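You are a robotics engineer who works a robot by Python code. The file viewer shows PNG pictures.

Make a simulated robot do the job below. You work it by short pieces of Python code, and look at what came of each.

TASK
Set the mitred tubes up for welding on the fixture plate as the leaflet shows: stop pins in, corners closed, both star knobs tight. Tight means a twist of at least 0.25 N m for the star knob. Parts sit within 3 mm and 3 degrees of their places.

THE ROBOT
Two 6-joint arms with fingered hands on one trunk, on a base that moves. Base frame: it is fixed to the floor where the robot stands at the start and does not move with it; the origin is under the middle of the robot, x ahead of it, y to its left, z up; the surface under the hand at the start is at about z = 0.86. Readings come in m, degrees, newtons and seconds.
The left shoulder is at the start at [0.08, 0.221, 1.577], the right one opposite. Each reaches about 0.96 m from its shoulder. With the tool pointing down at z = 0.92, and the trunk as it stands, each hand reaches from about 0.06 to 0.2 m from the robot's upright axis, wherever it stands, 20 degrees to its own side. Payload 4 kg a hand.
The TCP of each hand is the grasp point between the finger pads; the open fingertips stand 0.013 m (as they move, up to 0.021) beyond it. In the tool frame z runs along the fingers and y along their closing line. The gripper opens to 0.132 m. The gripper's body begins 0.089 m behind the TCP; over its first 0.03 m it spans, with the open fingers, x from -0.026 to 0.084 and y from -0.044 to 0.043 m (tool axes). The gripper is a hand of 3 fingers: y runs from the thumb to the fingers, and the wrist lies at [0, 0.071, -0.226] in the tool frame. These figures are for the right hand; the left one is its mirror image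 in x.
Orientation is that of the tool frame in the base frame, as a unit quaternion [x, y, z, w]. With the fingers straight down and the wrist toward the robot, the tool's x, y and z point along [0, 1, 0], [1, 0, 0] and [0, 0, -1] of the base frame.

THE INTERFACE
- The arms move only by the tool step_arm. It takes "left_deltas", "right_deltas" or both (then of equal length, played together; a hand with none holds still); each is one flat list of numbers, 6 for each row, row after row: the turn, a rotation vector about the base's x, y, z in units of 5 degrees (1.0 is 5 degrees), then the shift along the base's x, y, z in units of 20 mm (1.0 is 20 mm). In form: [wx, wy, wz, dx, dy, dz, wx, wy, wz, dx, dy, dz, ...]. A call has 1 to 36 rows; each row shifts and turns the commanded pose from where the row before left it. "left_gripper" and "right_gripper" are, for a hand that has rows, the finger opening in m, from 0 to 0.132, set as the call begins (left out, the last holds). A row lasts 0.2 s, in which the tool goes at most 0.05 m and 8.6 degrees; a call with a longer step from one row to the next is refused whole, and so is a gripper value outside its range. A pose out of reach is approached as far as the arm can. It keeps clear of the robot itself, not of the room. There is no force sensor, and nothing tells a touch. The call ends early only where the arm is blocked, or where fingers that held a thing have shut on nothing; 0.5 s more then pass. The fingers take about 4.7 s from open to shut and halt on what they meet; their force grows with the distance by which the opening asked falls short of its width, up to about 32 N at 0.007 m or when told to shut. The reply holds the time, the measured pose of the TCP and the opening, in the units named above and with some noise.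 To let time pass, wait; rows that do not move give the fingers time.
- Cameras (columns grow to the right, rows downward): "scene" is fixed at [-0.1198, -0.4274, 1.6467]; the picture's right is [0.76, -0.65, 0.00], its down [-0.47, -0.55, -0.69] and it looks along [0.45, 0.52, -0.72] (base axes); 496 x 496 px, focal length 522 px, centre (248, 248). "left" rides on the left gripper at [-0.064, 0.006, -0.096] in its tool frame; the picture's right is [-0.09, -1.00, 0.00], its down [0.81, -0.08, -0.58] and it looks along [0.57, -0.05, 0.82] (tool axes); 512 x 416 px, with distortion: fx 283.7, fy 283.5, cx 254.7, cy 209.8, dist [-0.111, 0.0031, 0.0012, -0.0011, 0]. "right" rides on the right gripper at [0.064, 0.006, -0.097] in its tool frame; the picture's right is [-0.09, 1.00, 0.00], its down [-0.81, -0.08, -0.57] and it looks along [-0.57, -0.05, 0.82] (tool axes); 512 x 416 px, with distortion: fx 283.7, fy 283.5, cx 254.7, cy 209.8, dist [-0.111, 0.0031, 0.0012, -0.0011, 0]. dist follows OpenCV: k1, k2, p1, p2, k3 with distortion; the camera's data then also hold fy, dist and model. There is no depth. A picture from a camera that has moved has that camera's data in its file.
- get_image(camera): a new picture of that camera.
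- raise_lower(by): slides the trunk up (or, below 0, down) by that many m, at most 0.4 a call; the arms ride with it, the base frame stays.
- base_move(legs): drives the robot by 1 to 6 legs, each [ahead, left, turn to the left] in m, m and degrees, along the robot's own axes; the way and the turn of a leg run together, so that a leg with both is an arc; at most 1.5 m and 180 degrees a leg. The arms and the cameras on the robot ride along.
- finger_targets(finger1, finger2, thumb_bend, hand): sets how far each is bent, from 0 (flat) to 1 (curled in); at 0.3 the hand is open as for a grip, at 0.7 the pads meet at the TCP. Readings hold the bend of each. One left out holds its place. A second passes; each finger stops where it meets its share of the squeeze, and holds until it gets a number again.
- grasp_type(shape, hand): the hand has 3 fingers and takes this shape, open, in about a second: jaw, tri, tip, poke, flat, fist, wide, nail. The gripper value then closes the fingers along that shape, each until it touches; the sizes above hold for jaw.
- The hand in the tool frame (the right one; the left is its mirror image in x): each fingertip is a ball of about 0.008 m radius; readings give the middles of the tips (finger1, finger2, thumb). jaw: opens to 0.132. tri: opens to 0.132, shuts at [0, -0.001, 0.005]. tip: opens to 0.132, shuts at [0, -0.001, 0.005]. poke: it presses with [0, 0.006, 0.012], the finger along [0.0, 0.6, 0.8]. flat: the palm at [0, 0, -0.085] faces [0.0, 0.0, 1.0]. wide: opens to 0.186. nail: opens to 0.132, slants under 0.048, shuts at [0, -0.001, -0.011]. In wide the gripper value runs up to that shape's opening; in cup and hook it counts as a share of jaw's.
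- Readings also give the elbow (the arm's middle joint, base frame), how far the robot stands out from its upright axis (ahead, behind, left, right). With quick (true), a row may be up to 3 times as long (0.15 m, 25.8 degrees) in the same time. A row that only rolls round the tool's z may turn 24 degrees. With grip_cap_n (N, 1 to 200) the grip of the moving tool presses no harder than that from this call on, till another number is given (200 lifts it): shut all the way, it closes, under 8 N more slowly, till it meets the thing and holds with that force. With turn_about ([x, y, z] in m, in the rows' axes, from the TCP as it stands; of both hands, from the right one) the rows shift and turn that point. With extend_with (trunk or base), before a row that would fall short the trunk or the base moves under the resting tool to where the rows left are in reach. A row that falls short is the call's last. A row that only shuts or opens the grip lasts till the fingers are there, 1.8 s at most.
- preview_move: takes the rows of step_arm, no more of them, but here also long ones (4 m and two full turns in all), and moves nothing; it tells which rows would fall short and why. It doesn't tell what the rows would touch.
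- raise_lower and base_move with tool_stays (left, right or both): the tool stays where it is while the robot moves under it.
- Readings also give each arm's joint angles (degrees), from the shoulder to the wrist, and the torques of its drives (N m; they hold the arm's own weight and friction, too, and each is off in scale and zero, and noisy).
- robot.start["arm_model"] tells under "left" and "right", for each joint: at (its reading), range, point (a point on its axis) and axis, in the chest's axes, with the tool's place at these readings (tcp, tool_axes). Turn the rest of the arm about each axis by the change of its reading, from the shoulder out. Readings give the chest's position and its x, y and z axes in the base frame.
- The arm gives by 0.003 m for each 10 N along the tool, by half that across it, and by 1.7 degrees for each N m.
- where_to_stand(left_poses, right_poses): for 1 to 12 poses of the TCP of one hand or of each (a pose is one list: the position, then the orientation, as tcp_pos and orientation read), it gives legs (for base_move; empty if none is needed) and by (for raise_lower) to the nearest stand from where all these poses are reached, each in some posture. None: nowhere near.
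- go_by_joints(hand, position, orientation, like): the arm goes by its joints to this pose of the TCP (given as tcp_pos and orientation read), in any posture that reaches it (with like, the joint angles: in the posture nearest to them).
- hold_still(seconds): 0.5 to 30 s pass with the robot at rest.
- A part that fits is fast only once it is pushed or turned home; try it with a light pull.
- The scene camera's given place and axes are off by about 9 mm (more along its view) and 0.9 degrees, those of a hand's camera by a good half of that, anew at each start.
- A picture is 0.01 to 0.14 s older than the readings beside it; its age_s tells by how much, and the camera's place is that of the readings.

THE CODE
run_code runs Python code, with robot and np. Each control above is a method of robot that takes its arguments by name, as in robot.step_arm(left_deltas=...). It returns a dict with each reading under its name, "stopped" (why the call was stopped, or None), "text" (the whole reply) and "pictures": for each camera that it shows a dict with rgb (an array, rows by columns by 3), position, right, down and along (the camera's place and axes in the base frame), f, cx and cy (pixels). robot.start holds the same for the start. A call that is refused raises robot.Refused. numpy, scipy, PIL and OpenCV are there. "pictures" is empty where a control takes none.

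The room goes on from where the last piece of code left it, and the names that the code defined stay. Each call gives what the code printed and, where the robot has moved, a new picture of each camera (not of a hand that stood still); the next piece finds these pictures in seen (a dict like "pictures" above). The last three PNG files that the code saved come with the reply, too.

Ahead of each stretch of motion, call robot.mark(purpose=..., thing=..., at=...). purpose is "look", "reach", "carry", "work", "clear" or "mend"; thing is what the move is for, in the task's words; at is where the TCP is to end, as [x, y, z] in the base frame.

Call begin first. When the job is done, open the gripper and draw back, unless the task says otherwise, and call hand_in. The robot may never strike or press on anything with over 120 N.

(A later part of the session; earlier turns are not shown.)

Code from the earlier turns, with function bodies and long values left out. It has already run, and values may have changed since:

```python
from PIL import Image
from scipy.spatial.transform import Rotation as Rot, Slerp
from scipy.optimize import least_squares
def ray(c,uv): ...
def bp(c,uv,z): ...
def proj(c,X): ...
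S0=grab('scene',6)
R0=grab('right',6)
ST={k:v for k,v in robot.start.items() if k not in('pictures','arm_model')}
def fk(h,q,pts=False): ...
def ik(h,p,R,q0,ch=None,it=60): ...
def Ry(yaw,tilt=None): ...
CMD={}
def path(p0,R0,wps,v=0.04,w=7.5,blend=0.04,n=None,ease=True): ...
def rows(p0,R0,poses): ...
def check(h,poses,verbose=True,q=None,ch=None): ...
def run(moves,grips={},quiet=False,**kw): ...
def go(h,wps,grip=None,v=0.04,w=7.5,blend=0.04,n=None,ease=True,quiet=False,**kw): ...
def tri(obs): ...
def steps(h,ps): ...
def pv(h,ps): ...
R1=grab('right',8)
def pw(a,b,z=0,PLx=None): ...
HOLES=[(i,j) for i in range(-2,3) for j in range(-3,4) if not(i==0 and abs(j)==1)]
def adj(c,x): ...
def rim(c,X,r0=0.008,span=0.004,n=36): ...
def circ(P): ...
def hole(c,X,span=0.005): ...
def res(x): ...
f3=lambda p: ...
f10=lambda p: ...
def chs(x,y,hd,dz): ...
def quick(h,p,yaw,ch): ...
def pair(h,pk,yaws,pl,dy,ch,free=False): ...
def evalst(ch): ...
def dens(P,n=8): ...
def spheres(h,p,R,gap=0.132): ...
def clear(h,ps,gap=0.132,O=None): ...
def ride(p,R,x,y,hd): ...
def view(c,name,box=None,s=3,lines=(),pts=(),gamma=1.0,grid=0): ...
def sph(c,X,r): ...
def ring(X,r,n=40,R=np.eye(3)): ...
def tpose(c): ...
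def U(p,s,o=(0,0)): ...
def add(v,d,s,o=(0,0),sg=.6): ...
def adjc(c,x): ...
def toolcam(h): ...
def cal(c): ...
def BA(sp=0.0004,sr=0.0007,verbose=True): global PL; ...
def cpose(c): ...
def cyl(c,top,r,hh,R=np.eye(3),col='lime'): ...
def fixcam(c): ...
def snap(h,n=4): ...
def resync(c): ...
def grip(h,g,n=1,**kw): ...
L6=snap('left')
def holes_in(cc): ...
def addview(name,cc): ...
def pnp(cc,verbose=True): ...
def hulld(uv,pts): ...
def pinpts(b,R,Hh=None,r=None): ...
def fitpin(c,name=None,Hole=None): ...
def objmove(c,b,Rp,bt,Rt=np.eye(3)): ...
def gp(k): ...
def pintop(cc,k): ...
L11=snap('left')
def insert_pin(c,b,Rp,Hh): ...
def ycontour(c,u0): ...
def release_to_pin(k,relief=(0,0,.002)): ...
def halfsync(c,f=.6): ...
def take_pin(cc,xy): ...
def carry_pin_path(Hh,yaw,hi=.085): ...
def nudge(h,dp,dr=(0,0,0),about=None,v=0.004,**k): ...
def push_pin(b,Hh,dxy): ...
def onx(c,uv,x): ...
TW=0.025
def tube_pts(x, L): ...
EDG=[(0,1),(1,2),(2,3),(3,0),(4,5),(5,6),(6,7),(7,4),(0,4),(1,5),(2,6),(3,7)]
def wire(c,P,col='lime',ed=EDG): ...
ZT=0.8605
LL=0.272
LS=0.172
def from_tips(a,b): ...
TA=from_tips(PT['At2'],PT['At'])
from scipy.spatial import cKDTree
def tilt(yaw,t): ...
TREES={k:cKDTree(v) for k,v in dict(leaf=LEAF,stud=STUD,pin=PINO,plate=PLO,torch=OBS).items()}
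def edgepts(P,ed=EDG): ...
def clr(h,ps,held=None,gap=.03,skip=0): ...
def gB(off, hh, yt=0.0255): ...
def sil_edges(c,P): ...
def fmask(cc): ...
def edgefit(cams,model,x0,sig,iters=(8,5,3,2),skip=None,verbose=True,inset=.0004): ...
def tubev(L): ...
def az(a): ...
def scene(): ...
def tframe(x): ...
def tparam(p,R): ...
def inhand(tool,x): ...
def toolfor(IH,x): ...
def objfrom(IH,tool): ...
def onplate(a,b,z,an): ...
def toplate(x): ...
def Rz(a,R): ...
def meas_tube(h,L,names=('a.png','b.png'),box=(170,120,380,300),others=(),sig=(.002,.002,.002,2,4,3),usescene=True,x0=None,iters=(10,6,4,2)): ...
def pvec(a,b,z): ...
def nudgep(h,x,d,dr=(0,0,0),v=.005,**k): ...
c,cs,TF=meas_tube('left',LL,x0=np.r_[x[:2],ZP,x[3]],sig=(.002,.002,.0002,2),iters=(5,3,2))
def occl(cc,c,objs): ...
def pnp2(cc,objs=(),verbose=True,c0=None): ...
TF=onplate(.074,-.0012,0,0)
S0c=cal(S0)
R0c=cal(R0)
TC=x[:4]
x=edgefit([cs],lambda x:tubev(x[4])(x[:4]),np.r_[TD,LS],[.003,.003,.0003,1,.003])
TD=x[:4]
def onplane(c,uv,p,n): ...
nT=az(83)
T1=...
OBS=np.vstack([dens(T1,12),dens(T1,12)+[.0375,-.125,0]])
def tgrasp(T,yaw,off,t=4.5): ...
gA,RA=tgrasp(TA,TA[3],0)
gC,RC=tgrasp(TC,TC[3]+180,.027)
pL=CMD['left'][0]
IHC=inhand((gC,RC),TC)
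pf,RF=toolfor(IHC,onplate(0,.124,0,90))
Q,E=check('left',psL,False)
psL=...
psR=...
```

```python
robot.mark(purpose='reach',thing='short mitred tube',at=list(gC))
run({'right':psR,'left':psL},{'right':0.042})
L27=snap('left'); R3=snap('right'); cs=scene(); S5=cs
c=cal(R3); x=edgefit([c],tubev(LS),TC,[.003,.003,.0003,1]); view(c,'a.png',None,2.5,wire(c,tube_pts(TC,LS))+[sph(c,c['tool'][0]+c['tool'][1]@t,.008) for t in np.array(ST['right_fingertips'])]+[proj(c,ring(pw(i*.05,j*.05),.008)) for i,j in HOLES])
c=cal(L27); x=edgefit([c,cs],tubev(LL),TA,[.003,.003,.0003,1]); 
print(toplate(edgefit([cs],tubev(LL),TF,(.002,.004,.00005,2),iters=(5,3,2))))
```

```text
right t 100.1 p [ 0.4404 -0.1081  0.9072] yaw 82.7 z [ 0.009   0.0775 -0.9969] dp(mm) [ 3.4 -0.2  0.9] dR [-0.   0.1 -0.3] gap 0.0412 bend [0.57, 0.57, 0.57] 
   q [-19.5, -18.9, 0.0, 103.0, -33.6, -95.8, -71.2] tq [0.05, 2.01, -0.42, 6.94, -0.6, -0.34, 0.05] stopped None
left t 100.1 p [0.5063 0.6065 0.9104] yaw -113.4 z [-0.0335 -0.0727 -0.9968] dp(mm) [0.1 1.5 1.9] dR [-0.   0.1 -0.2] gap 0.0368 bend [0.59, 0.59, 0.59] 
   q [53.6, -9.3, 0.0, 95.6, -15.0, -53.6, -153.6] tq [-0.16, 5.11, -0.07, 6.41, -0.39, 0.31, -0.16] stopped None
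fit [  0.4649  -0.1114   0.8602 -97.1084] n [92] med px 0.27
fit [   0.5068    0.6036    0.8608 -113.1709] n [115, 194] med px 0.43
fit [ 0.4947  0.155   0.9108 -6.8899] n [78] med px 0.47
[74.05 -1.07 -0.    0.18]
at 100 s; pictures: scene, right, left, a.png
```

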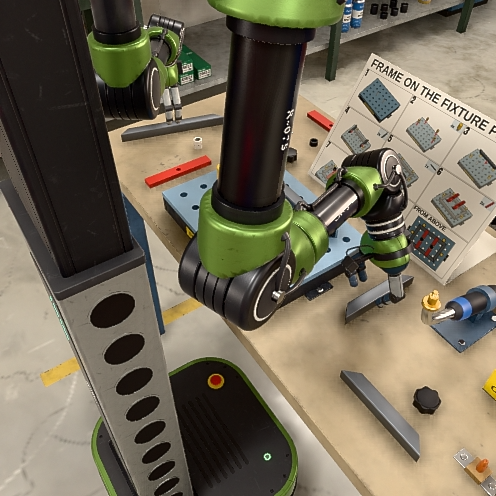

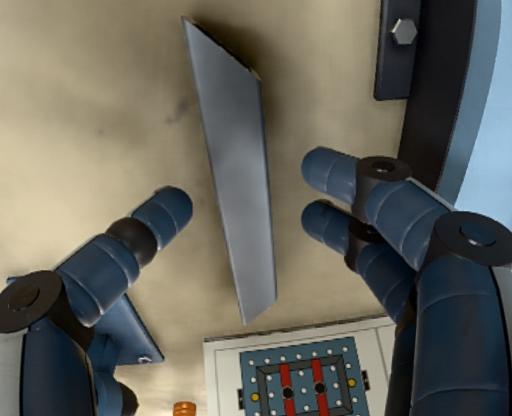

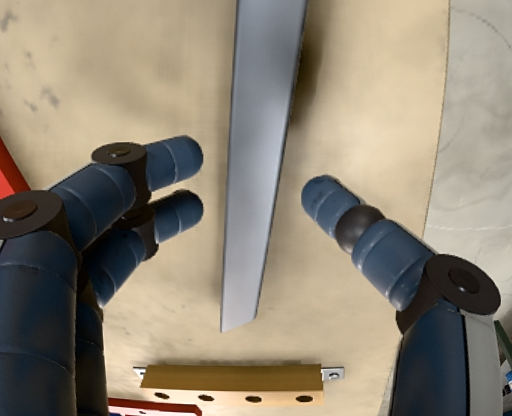

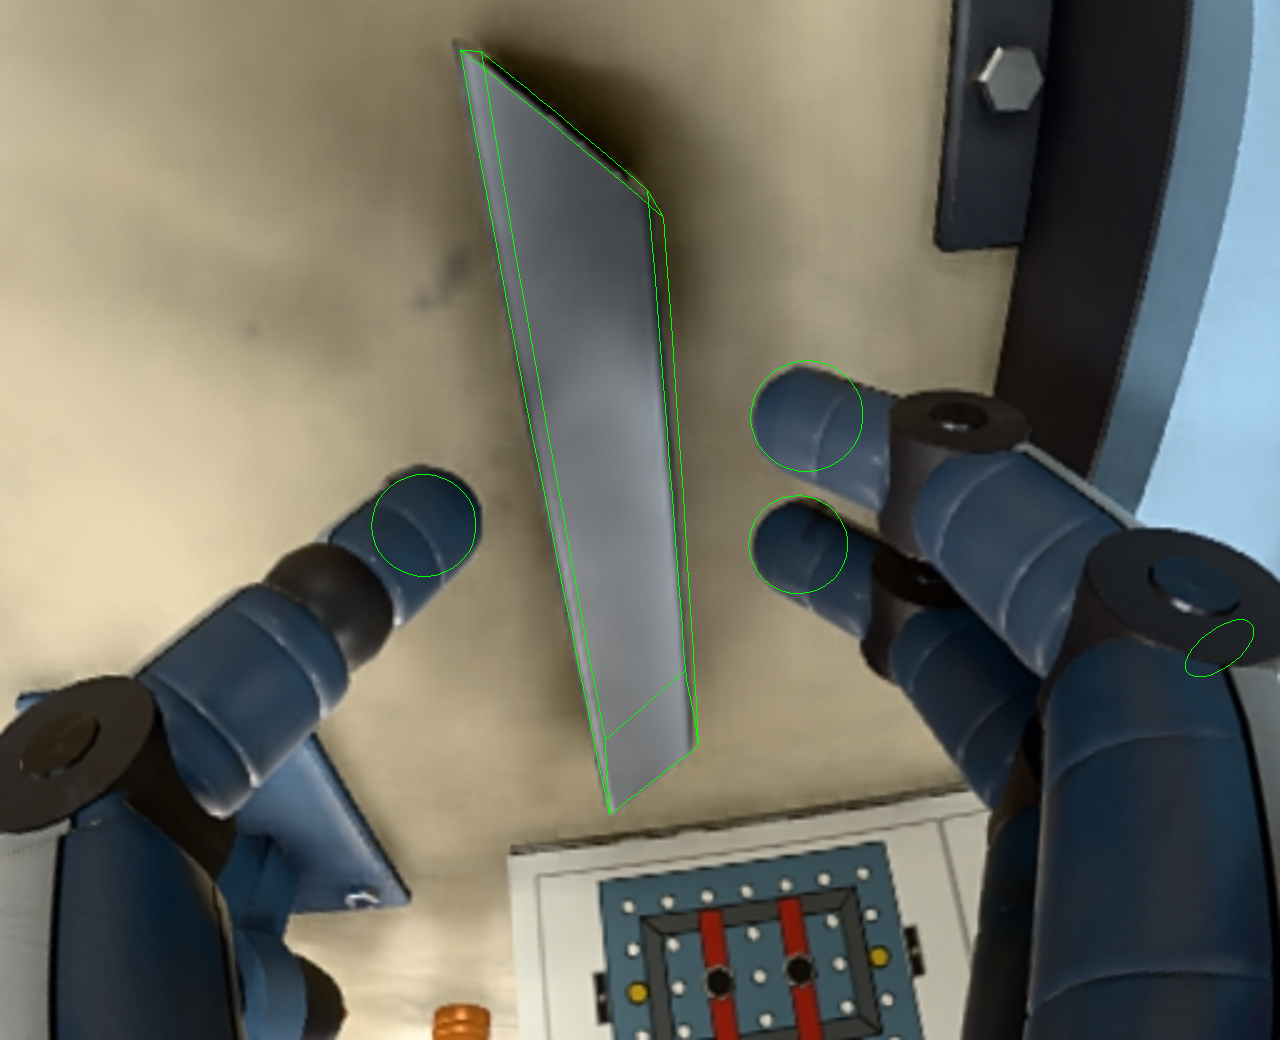

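```python
TA=x.copy(); TC=np.array([0.4646,-0.1113,ZT,-97.1]); halfsync(R3,.8)
gC,RC=tgrasp(TC,TC[3]+180,.027)
go('right',[(gC,RC)],v=.012); grip('right',0.0); assert .02<ST['right_finger_gap']<.028
R4=snap('right'); c=cal(R4); x=edgefit([c],tubev(LS),TC,[.003,.003,.0003,2]); IH=inhand(c['tool'],x)
held=(edgepts(tube_pts(x,LS))-c['tool'][0])@c['tool'][1]
pf,RF=toolfor(IH,onplate(-.008,.117,.02,90))
W=[(gC+[0,0,.085],None),(gC+[.03,.06,.13],Ry(60,[0,-20,0])),([.52,.04,1.025],Ry(15,[10,-28,0])),([.52,.16,1.025],Ry(-35,[8,-12,0])),(np.r_[pf[:2],1.0],RF),(pf,RF)]
ps=path(*CMD['right'],W,blend=.03); Q,E=check('right',ps); clr('right',ps,held); print(np.round(Q[:,5]),np.round(E,3))
```

```text
right t 101.5 p [ 0.437  -0.1059  0.8781] yaw 82.7 z [ 0.009   0.0775 -0.9969] dp(mm) [-0.8  2.4 -0.4] dR [-0.   0.1 -0.2] gap 0.0412 bend [0.57, 0.57, 0.57] 
   q [-19.7, -18.4, 0.0, 97.7, -33.4, -91.9, -68.4] tq [-0.41, 1.91, -0.4, 6.28, -0.54, -0.22, 0.1] stopped None
right t 103.8 p [ 0.4358 -0.1079  0.8803] yaw 82.7 z [ 0.009   0.0775 -0.9969] dp(mm) [-2.   0.4  1.8] dR [-0.   0.1 -0.2] gap 0.0219 bend [0.65, 0.65, 0.62] 
   q [-19.7, -18.5, 0.0, 97.9, -33.4, -92.0, -68.5] tq [-0.3, 1.72, -0.68, 8.15, -0.69, -0.61, 0.06] stopped None
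   tips [[0.012, 0.0169, 0.0046], [-0.0122, 0.0167, 0.0053], [0.0005, -0.0188, 0.0031]]
fit [  0.4658  -0.1118   0.8607 -96.8859] n [73] med px 0.27
right n 32 maxerr 0.024 min [ -61.  -20.    0.   86.  -34. -115.  -74.] max [-19.   5.   0. 119.  38. -61. 147.] end [-61.   5.   0.  86.  19. -61. 145.]
{'leaf': 'hand 133@14 part 51@0', 'stud': 'hand 11@31 part 13@21', 'pin': 'hand 0@30 part 8@31', 'plate': 'hand 14@31 part 20@31', 'torch': 'hand 53@1 part 103@0'}
[ -94.  -99. -104. -107. -110. -113. -115. -115. -115. -115. -115. -115. -115. -115. -115. -115. -115. -114. -112. -108. -104. -100.  -95.  -90.
  -85.  -81.  -77.  -74.  -71.  -67.  -63.  -61.] [0.    0.    0.    0.    0.    0.    0.003 0.014 0.021 0.024 0.023 0.017 0.006 0.004 0.01  0.009 0.004 0.    0.    0.    0.    0.    0.    0.
 0.    0.    0.    0.    0.    0.    0.    0.   ]
at 104 s; pictures: scene, right
```

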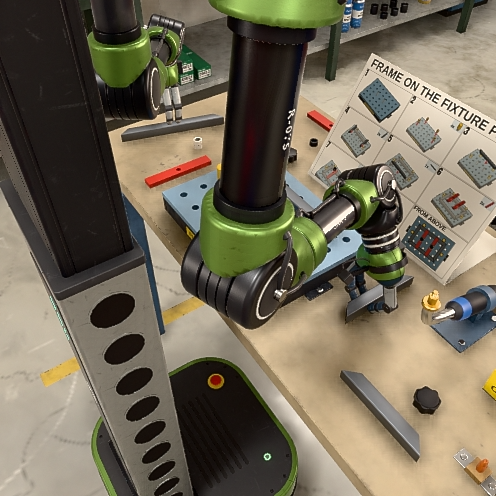

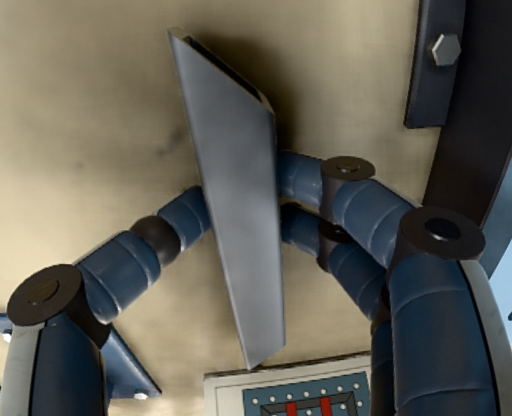

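```python
pf,RF=toolfor(IH,onplate(-.004,.121,.044,90))
W=[(gC+[0,0,.065],tilt(82,5)),(gC+[.03,.02,.115],tilt(50,18)),([.51,-.02,1.005],tilt(15,27)),([.53,.07,1.01],tilt(-15,22)),([.51,.19,1.015],tilt(-55,8)),(np.r_[pf[:2],1.0],RF),(pf,RF)]
ps=path(*CMD['right'],W,blend=.03,w=8); Q,E=check('right',ps); clr('right',ps,held); print(np.round(Q[:,5]),np.round(E,3),steps('right',ps))
print(robot.preview_move(right_deltas=rows(*CMD['right'],ps))['text'])
```

```text
right n 28 maxerr 0.0109 min [ -61.  -19.    0.   89.  -33. -115.  -73.] max [-13.   7.   0. 117.  32. -65. 147.] end [-61.   6.   0.  89.  19. -65. 147.]
{'leaf': 'hand 118@14 part 51@0', 'stud': 'hand 27@27 part 21@23', 'pin': 'hand 14@27 part 10@27', 'plate': 'hand 24@0 part 44@27', 'torch': 'hand 54@0 part 84@5'}
[ -94.  -99. -103. -107. -110. -112. -114. -115. -115. -115. -115. -115. -115. -115. -115. -115. -113. -110. -107. -102.  -98.  -92.  -86.  -81.
  -75.  -71.  -67.  -65.] [0.    0.    0.    0.    0.    0.    0.    0.005 0.008 0.007 0.002 0.004 0.01  0.011 0.007 0.    0.    0.    0.    0.    0.    0.    0.    0.
 0.    0.    0.    0.   ] (np.float64(7.730087306893715), np.float64(0.03425678653832432))
right hand would fall short: row 9, 13, 14, 16 (row 9: joint 5 at its end (1 is at the shoulder); short by 0.01 m and 4.0 degrees; another posture of the arm reaches the last pose; with extend_with the robot looks for a place from which the rows are in reach)
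right fingertips at the last pose, as now bent (base frame): [[0.47, 0.264, 0.97], [0.446, 0.267, 0.97], [0.463, 0.301, 0.969]]
at 104 s; pictures: scene
```

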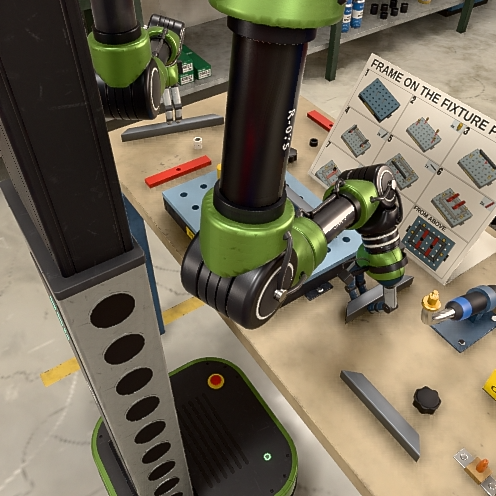

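```python
W=[(gC+[0,0,.065],tilt(82,5)),(gC+[.03,.02,.11],tilt(50,23)),([.51,-.02,1.0],tilt(15,32)),([.53,.07,1.008],tilt(-15,24)),([.51,.19,1.018],tilt(-55,8)),(np.r_[pf[:2],1.005],RF),(pf,RF)]
ps=path(*CMD['right'],W,blend=.03,w=8); Q,E=check('right',ps); clr('right',ps,held); assert E.max()<1e-3
t=robot.preview_move(right_deltas=rows(*CMD['right'],ps))['text']; assert t.startswith('every'),t
robot.mark(purpose='carry',thing='short mitred tube',at=list(toolfor(IH,onplate(0,.124,0,90))[0]))
run({'right':ps})
def meas_tube(h,L,others=(),names=('a.png','b.png'),box=(170,120,380,320),sig=(.002,.002,.002,2,4,3),usescene=True,x0=None,iters=(10,6,4,2),skip=None):
    cc=snap(h); cs=scene(); xi=objfrom(IH,cc['tool']) if x0 is None else x0
    c=pnp2(cc,[tube_pts(o,l) for o,l in list(others)+[(xi,L)]])
    x=edgefit([c,cs] if usescene else [c],tubev(L),objfrom(IH,c['tool']) if x0 is None else x0,sig,iters=iters,skip=skip); print('on plate',toplate(x),'by grip',toplate(objfrom(IH,c['tool'])))
    ex=lambda c:sum([wire(c,tube_pts(o,l),'cyan',EDG[:4]) for o,l in others],[])
    P=tube_pts(x,L); c['cc']=cc
    view(c,names[0],None,2.5,wire(c,P,ed=set(sil_edges(c,P)+EDG[:4]))+ex(c)); 
    if usescene: view(cs,names[1],box,6,wire(cs,P,ed=sil_edges(cs,P)))
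    return c,cs,x
c,cs,x=meas_tube('right',LS,[(TF,LL)],usescene=False); R5=c
```

```text
right n 28 maxerr 0.0 min [ -61.  -19.    0.   89.  -33. -114.  -73.] max [ -9.   7.   0. 118.  32. -65. 147.] end [-61.   6.   0.  89.  19. -65. 147.]
{'leaf': 'hand 117@14 part 51@0', 'stud': 'hand 27@27 part 25@23', 'pin': 'hand 14@27 part 10@27', 'plate': 'hand 25@0 part 44@27', 'torch': 'hand 54@3 part 84@6'}
right t 109.8 p [0.4612 0.2841 0.9745] yaw -97.3 z [-0.0132 -0.0813 -0.9966] dp(mm) [-1.   2.4  0.4] dR [-0.2  0.2  0.1] gap 0.0217 bend [0.65, 0.65, 0.63] 
   q [-61.0, 5.8, 0.0, 90.2, 18.5, -65.4, 147.2] tq [0.46, 11.28, -0.63, 9.78, 0.3, 0.47, 0.05] stopped None
pnp2 pts 185 [ 0.  -1.5 -0.6  1.9  0.8 -1.7] med px 0.16
fit [ 0.4332  0.2863  0.9573 82.8606 -2.5094  5.3014] n [110] med px 0.25
on plate [ -3.16 121.65  46.51  89.93  -2.51   5.3 ] by grip [ -5.16 122.16  44.04  90.03   0.24   0.12]
at 110 s; pictures: scene, right, a.png
```

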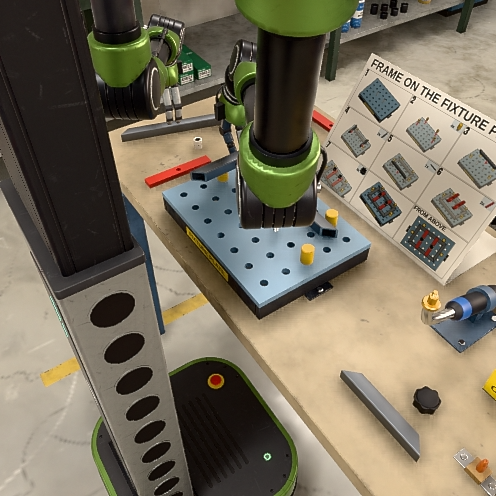

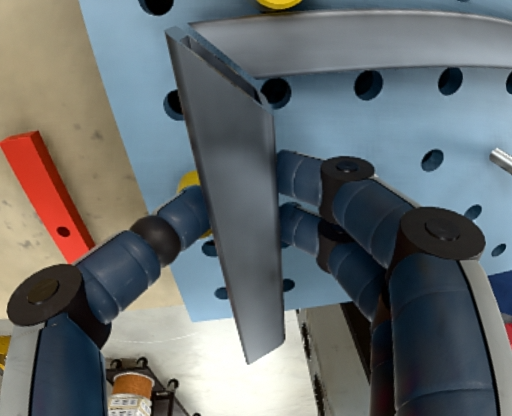

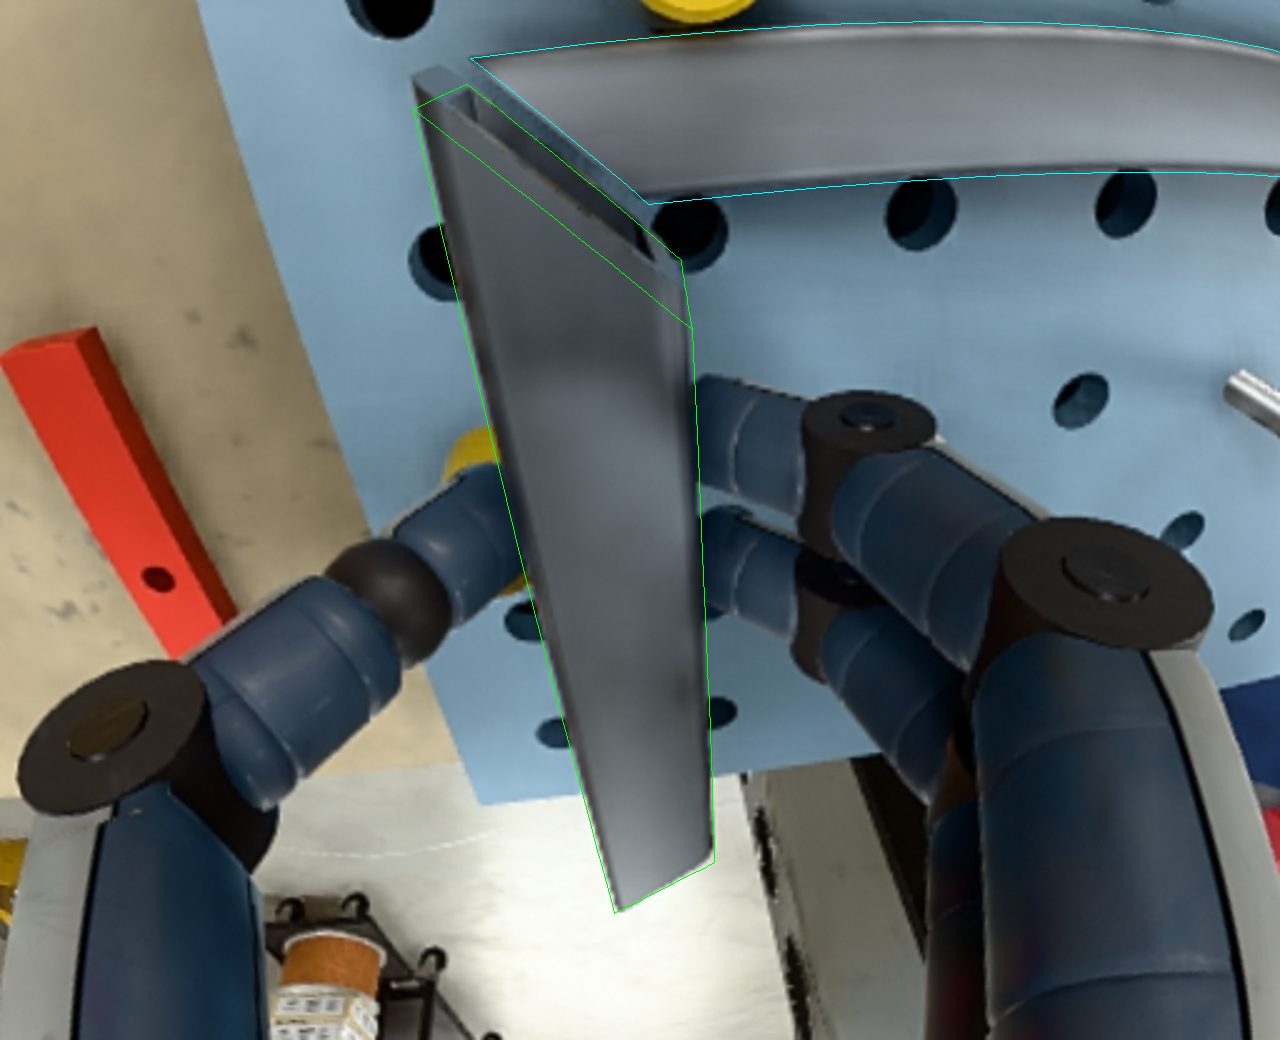

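```python
def ends(c,name,b1=(155,15,290,125),b2=(215,310,310,385),s=8,lines=()):
    a=np.array(view(c,None,b1,s,lines,gamma=.7)); b=np.array(view(c,None,b2,s,lines,gamma=.9)); o=np.zeros((a.shape[0]+b.shape[0],max(a.shape[1],b.shape[1]),3),np.uint8); o[:a.shape[0],:a.shape[1]]=a; o[a.shape[0]:,:b.shape[1]]=b; Image.fromarray(o).save(name)
ends(c,'a.png'); ends(cal(R4),'b.png',lines=wire(cal(R4),tube_pts(objfrom(IH,R4['tool']),LS)))
```

```text
at 110 s; pictures: a.png, b.png
```

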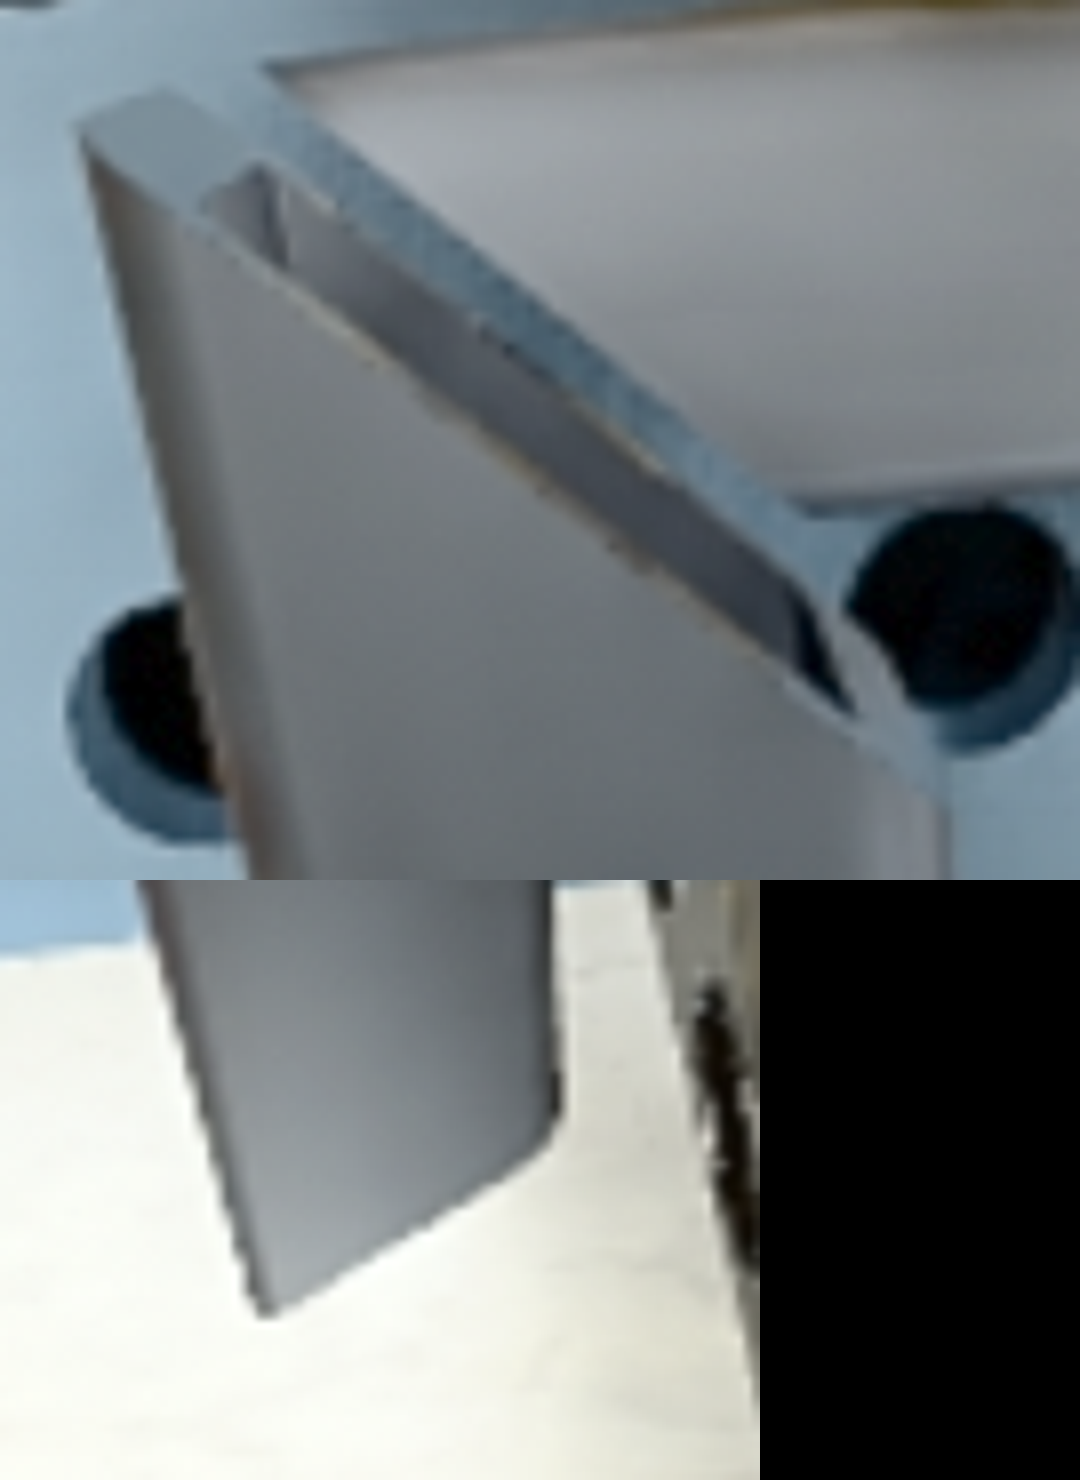

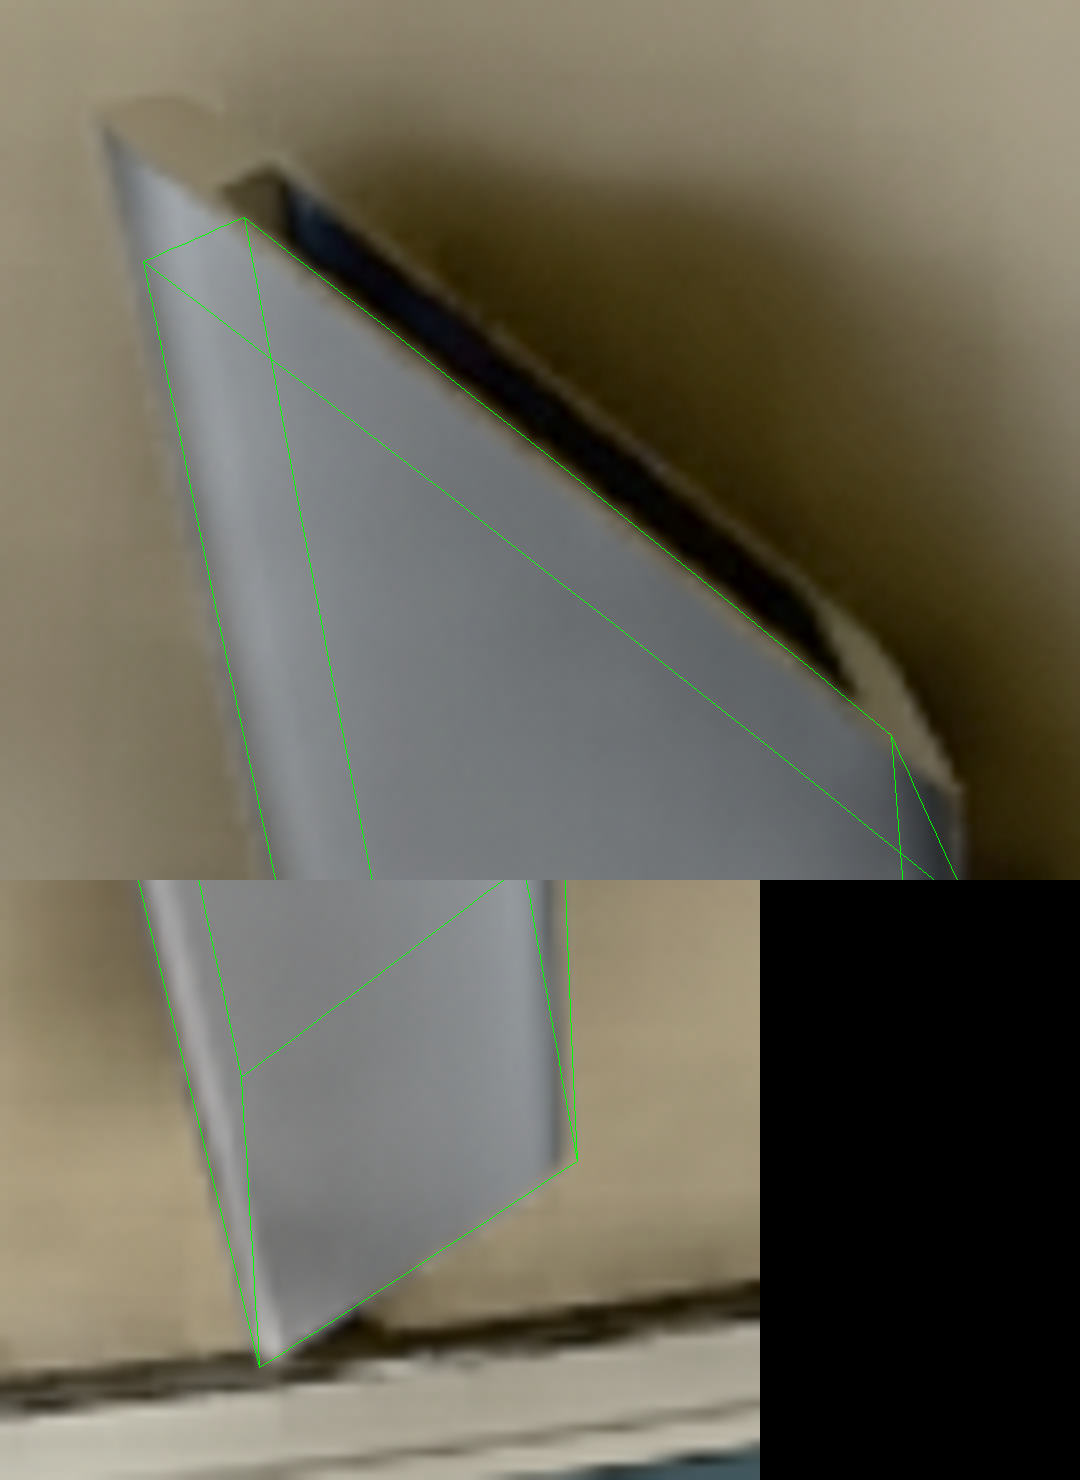

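```python
def linefit(obs,model,x0,sig,verbose=True):
    x0=np.array(x0,float); sig=np.array(sig,float); O=[(c['position'],ray(c,u)[0],e,c['f']) for c,e,u in obs]
    def f(z):
        P=model(x0+z*sig); r=[]
        for o,d,(a,b),F in O:
            n=np.cross(P[a]-o,P[b]-o); r.append(F*(n@d)/np.linalg.norm(n))
        return np.array(r)
    s=least_squares(lambda z:np.r_[f(z)/.5,z],np.zeros(len(x0))); x=x0+s.x*sig
    if verbose: print('linefit',x,'sd',np.sqrt(np.diag(np.linalg.inv(s.jac.T@s.jac)))*sig,'res',np.round(f(s.x),1))
    return x
def picks(c,d1,d2,o1=(155,15),o2=(215,310),s=8,h=880):
    return [(c,e,U(p,s,o1)) for e,ps in d1.items() for p in ps]+[(c,e,U((p[0],p[1]-h),s,o2)) for e,ps in d2.items() for p in ps]
def tubem(x,L):
    P=tube_pts(x,L); dz=(P[4]-P[0])/TW*.0015; return np.vstack([P,P[:4]+dz])   # 8..11: side outlines
o4=picks(cal(R4),{(0,3):[(200,205),(550,468),(880,740)],(4,7):[(650,445),(850,610)],(8,9):[(100,140),(250,870)],(10,11):[(965,850)]},{(1,2):[(300,1352),(540,1188)],(8,9):[(240,1340),(130,900)],(10,11):[(575,1140)]})
x4=linefit(o4,lambda x:tubem(x[:4],x[4]),np.r_[TC,.173],[.004,.004,.002,2,.004])
o5=picks(c,{(0,3):[(190,230),(550,492),(880,762)],(4,7):[(200,110),(860,625)],(8,9):[(78,140),(243,870)],(10,11):[(953,850)]},{(1,2):[(300,1302),(530,1162)],(8,9):[(250,1300),(140,895)],(10,11):[(562,1100)]})
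x5=linefit(o5,lambda x:tubem(x[:6],x[6]),np.r_[objfrom(IH,c['tool']),x4[4]],[.004,.004,.003,2,4,4,.001]); print(toplate(x5[:6]))
oF=picks(c,{(1,2):[(330,125),(520,275),(770,480)],(8,9):[(330,58),(1000,12)],(10,11):[(830,518),(1060,498)]},{})
xf=linefit(oF,lambda x:tubem(x,.273),TF,[.004,.004,.0002,.3]); print(toplate(xf))
```

```text
linefit [  0.4607  -0.1116   0.8641 -96.9182   0.1714] sd [0.0006 0.0001 0.0005 0.0835 0.0011] res [ 0.9 -0.1  0.3 -0.7 -0.7 -0.4  0.4  0.1  0.4 -0.4  0.3  0.1  0.1]
linefit [ 0.4358  0.2869  0.9563 83.2109 -1.2992  0.2788  0.1722] sd [0.0005 0.0002 0.0004 0.0879 0.3079 0.5787 0.0009] res [ 0.6 -0.7 -0.   0.5 -0.5 -0.1  0.1  0.1 -0.1  0.4 -0.3 -0.1 -0.8]
[ -0.68 122.58  45.52  90.28  -1.3    0.28]
linefit [ 0.4943  0.1547  0.9107 -7.2001] sd [0.0005 0.0002 0.0002 0.2356] res [ 0.3 -0.  -0.3  0.2 -2.4 -1.3 -0.9]
[73.7  -1.41 -0.16 -0.13]
at 110 s; pictures: none, as the robot has not moved
```

```python
LS=0.1722; TF=xf.copy(); LL=0.2725
x=x5[:6]; IH=inhand(c['tool'],x)
def relp(h,x,d,dr=(0,0,0)):
    p,R=CMD[h]; D=Rot.from_rotvec(np.radians(pvec(*dr)*1e3)).as_matrix(); a=tframe(x)[0]
    return a+D@(p-a)+pvec(*d),D@R
dr=(0,1.2,-.25)
go('right',[relp('right',x,(-3,-.3,-6),dr),relp('right',x,(-3,-.3,-24),dr),relp('right',x,(-1.5,.5,-42),dr)],v=.009,blend=.003)
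def same(h,obs,L,others):
    cc=snap(h); c=pnp2(cc,[tube_pts(o,l) for o,l in list(others)+[(objfrom(IH,cc['tool']),L)]]); c['cc']=cc
    x=objfrom(IH,c['tool']); print('by grip',toplate(x)); return c,x
c,x=same('right',o5,LS,[(TF,LL)]); R6=c
ends(c,'a.png',b1=(140,0,290,125),s=7,lines=wire(c,tube_pts(x,LS),ed=EDG[:4]+[(4,7)])+wire(c,tube_pts(TF,LL),'cyan',EDG[:4]))
```

```text
right t 112.2 p [0.4577 0.2827 0.9294] yaw -97.8 z [-0.0332 -0.0758 -0.9966] dp(mm) [-3.2  0.5 -2.1] dR [-0.1  0.1 -0.1] gap 0.0217 bend [0.65, 0.65, 0.63] 
   q [-60.8, 6.2, 0.0, 82.1, 20.6, -58.7, 144.8] tq [0.36, 12.16, 0.24, 9.65, 0.29, 0.42, 0.1] stopped None
pnp2 pts 173 [ 0.1 -0.7 -0.4  0.5  2.2 -1.4] med px 0.17
by grip [ -4.34 121.57   1.19  89.83  -0.06   0.24]
at 112 s; pictures: scene, right, a.png
```

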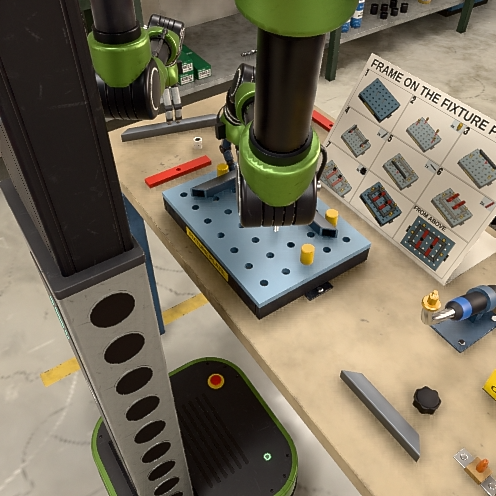

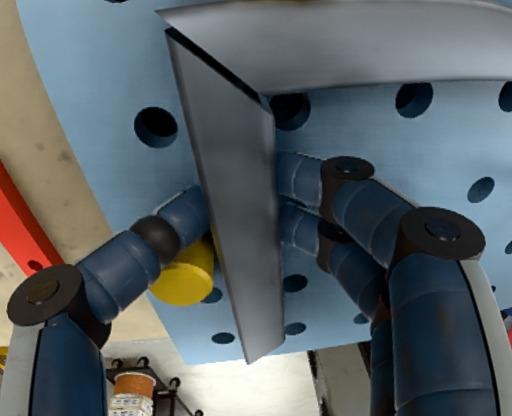

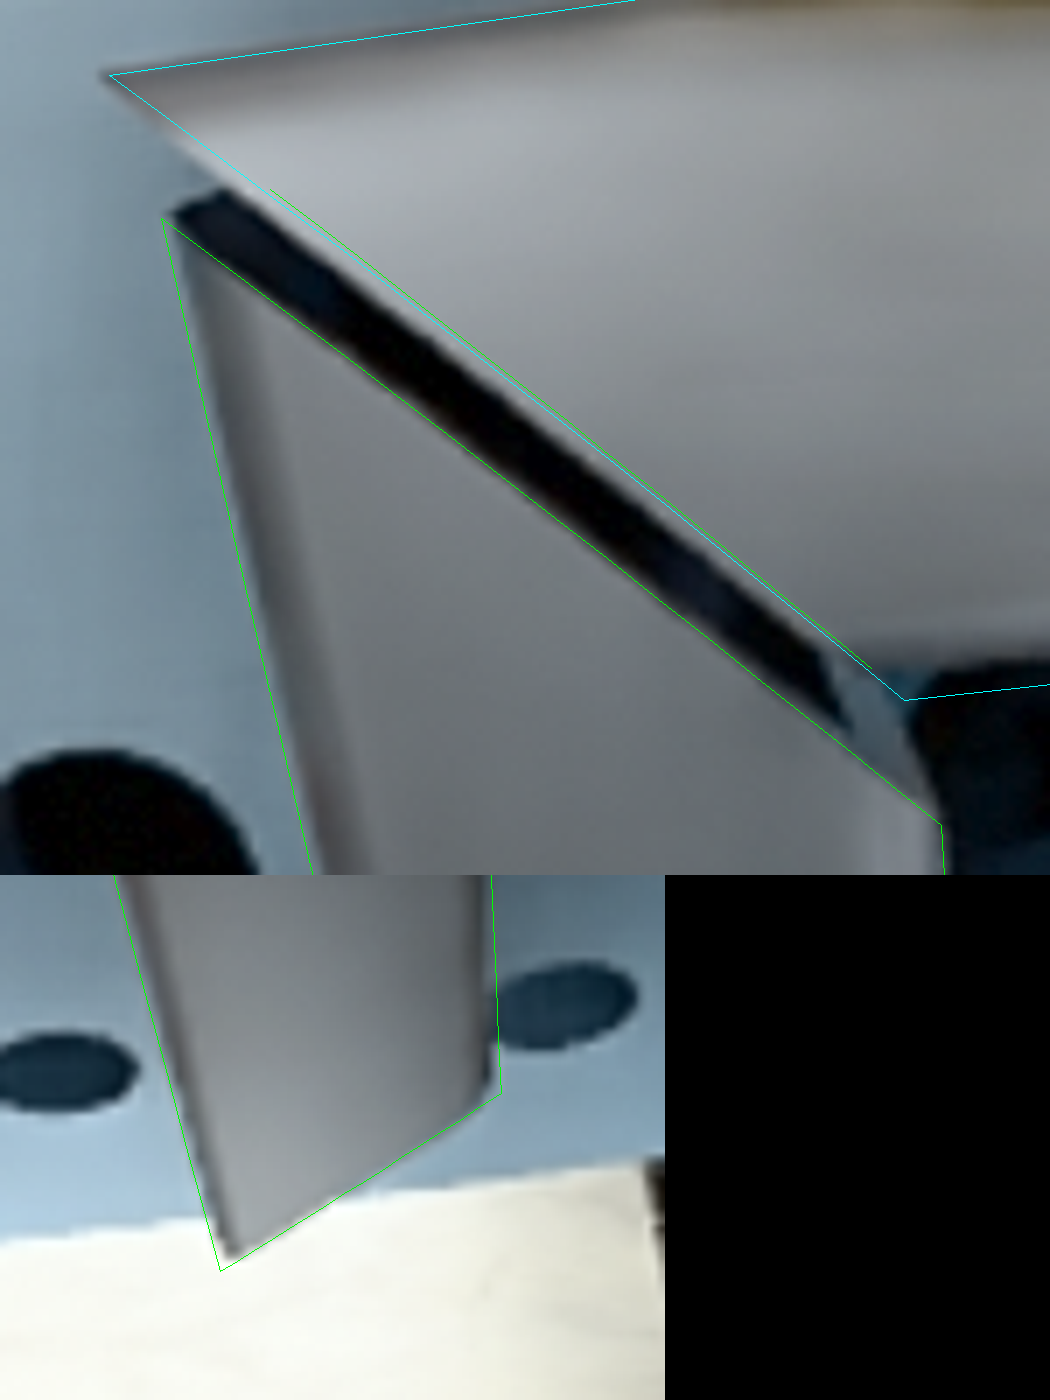

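```python
LL=0.274; TF=onplate(.0747,-.0006,0,0)
go('right',[relp('right',x,(4.7,2.8,-.3),(0,0,.15)),relp('right',x,(5.2,2.9,-2.0),(0,0,.15))],v=.0025,blend=.0005)
c,x=same('right',o5,LS,[(TF,LL)]); R7=c
ends(c,'a.png',b1=(140,0,290,125),s=7,lines=wire(c,tube_pts(x,LS),ed=EDG[:4])+wire(c,tube_pts(TF,LL),'cyan',EDG[:4]))
```

```text
right t 113.5 p [0.4635 0.285  0.9282] yaw -97.6 z [-0.0331 -0.0759 -0.9966] dp(mm) [-2.9  0.5 -1.3] dR [-0.1  0.1 -0.1] gap 0.0217 bend [0.65, 0.65, 0.63] 
   q [-60.3, 7.2, 0.0, 80.6, 21.0, -58.3, 144.1] tq [0.75, 11.88, -0.31, 8.89, 0.3, 0.44, 0.04] stopped None
pnp2 pts 169 [ 0.5 -0.7 -0.8  0.8  1.5 -2.6] med px 0.18
by grip [  1.55 124.79  -0.59  89.84  -0.11   0.21]
at 113 s; pictures: scene, right, a.png
```

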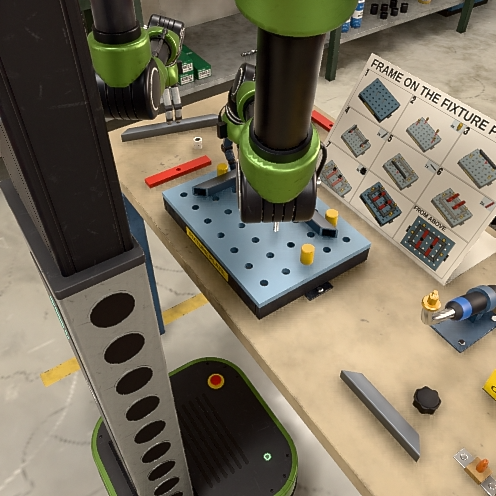

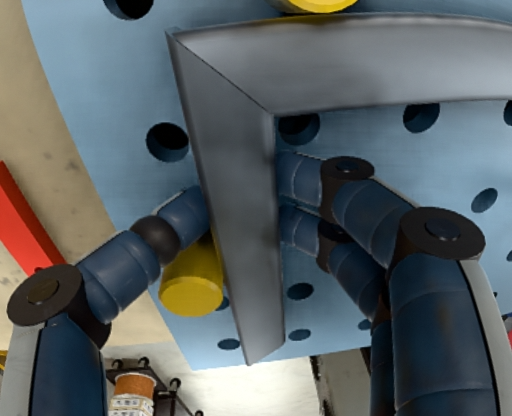

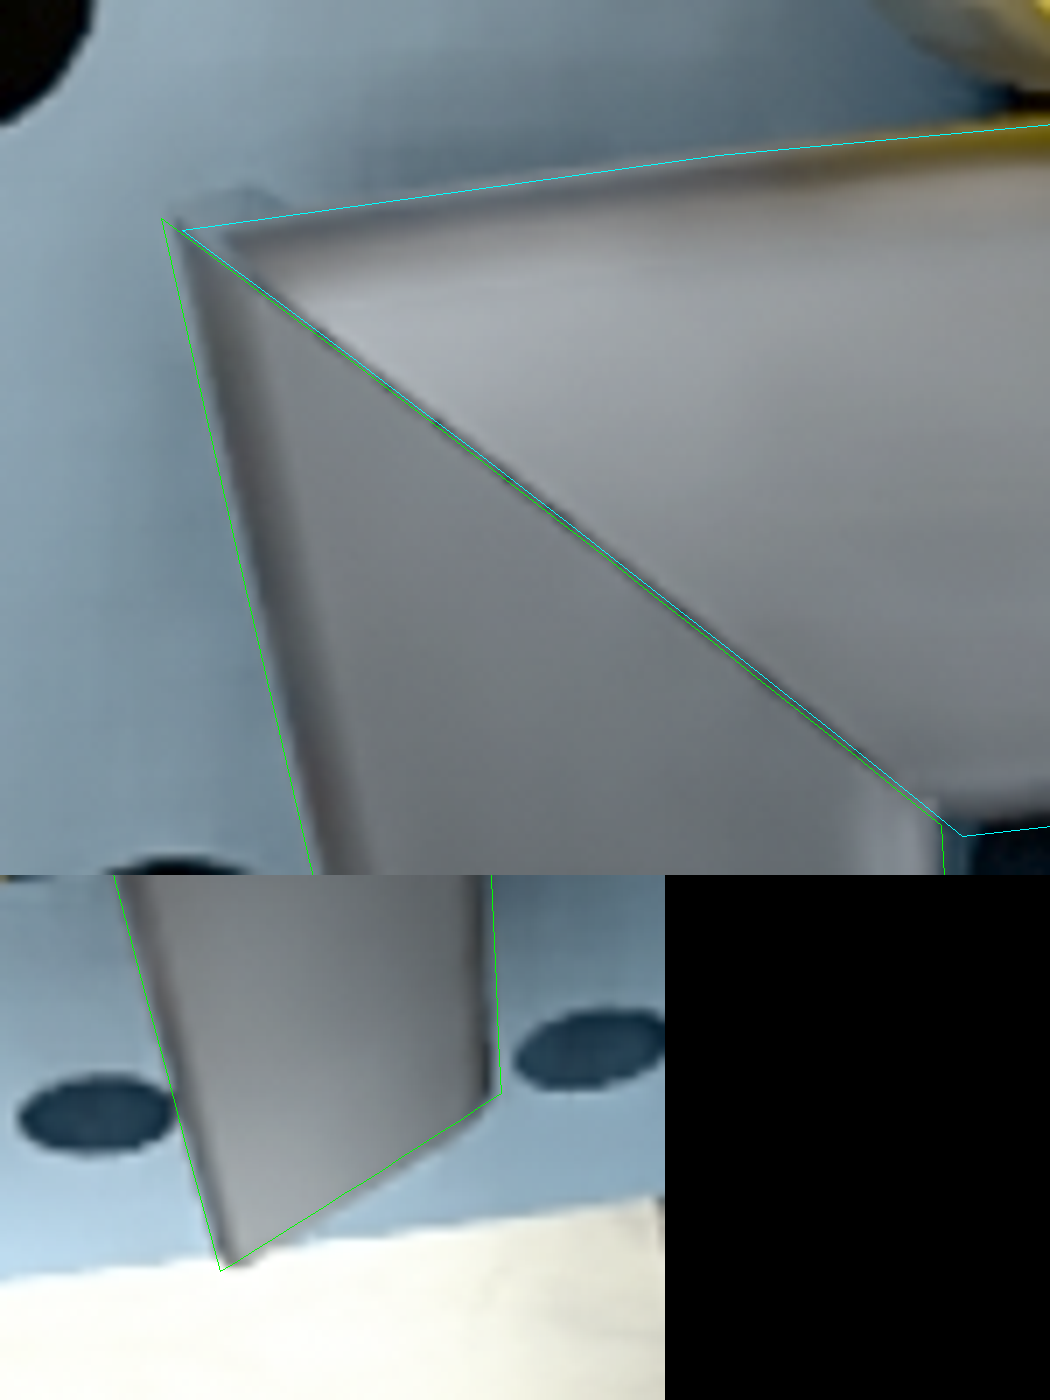

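```python
robot.mark(purpose='clear',thing='short mitred tube',at=list(CMD['right'][0]+[0,0,.07]))
grip('right',0.036,quiet=True)
c,x=same('right',o5,LS,[(TF,LL)]); R8=c; LS=0.1735; TL=onplate(.0006,.1246,0,90)
ends(c,'a.png',b1=(140,0,290,125),s=7,lines=wire(c,tube_pts(TL,LS),ed=EDG[:4])+wire(c,tube_pts(TF,LL),'cyan',EDG[:4]))
print('knob2 top',tri([(S0c,U((883,428),9,(330,350))),(R0c,U((248,318),4,(60,280)))]))
print('knob1 top',tri([(S0c,U((892,815),10,(200,70))),(cal(L6),U((942,937),3)),(cal(R1),np.array([511,415])-U((76,1102),3))]))
a=view(cal(L6),None,(285,280,345,330),12,gamma=.6); b=view(cal(R1),None,(452,18,512,68),12,gamma=.6); Image.fromarray(np.hstack([a,b])).save('b.png')
gD,RDg=tgrasp(TD,TD[3],.037); print(gD)
pR=CMD['right'][0]
ps=path(*CMD['right'],[(pR+[0.001,0,.04],None)],v=.02,ease=False)
ps+=path(*ps[-1],[(np.r_[pR[:2],1.005],None),([.40,.06,1.005],tilt(-125,4.5)),([.30,-.15,.985],tilt(-165,4.5)),(gD+[-.003,0,.075],RDg),(gD+[-.003,0,.032],RDg)],blend=.05)
pv('right',ps); clr('right',ps,gap=.036)
```

```text
tips [[0.0114, 0.0262, 0.0043], [-0.0118, 0.0262, 0.0045], [-0.0004, -0.0275, 0.0038]]
pnp2 pts 159 [ 0.3 -0.8  0.2  0.   1.9 -1.3] med px 0.19
by grip [  1.6  125.34  -0.94  89.8    0.03   0.18]
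knob2 top (array([ 0.3548, -0.3023,  0.8858]), [array([ 0.3, -0. ]), array([-0.2, -0.2])])
knob1 top (array([0.6457, 0.3099, 0.8863]), [array([0.3, 0.7]), array([0.2, 0.2]), array([1.2, 0.7])])
[ 0.2863 -0.3021  0.8785]
right n 23 maxerr 0.0002 min [-60. -49.   0.  82.  11. -79.  99.] max [ 72.   8.   0. 131.  35. -54. 161.] end [ 72. -28.   0. 110.  35. -74.  99.]
max step (np.float64(6.539773743622374), np.float64(0.03816813882078712))
right hand would fall short: row 16, 17, 18, 19, 20, 21, 22 (row 16: the arm would meet the robot's body; short by 0.013 m and 2.0 degrees; another posture of the arm reaches the last pose; with extend_with the robot looks for a place from which the rows are in reach)
right fingertips at the last pose, as now bent (base frame): [[0.254, -0.31, 0.906], [0.257, -0.286, 0.906], [0.308, -0.304, 0.903]]
{'leaf': 'hand 167@0', 'stud': 'hand 14@7', 'pin': 'hand 6@0', 'plate': 'hand 7@0', 'torch': 'hand 34@18'}
at 115 s; pictures: scene, right, a.png, b.png
```

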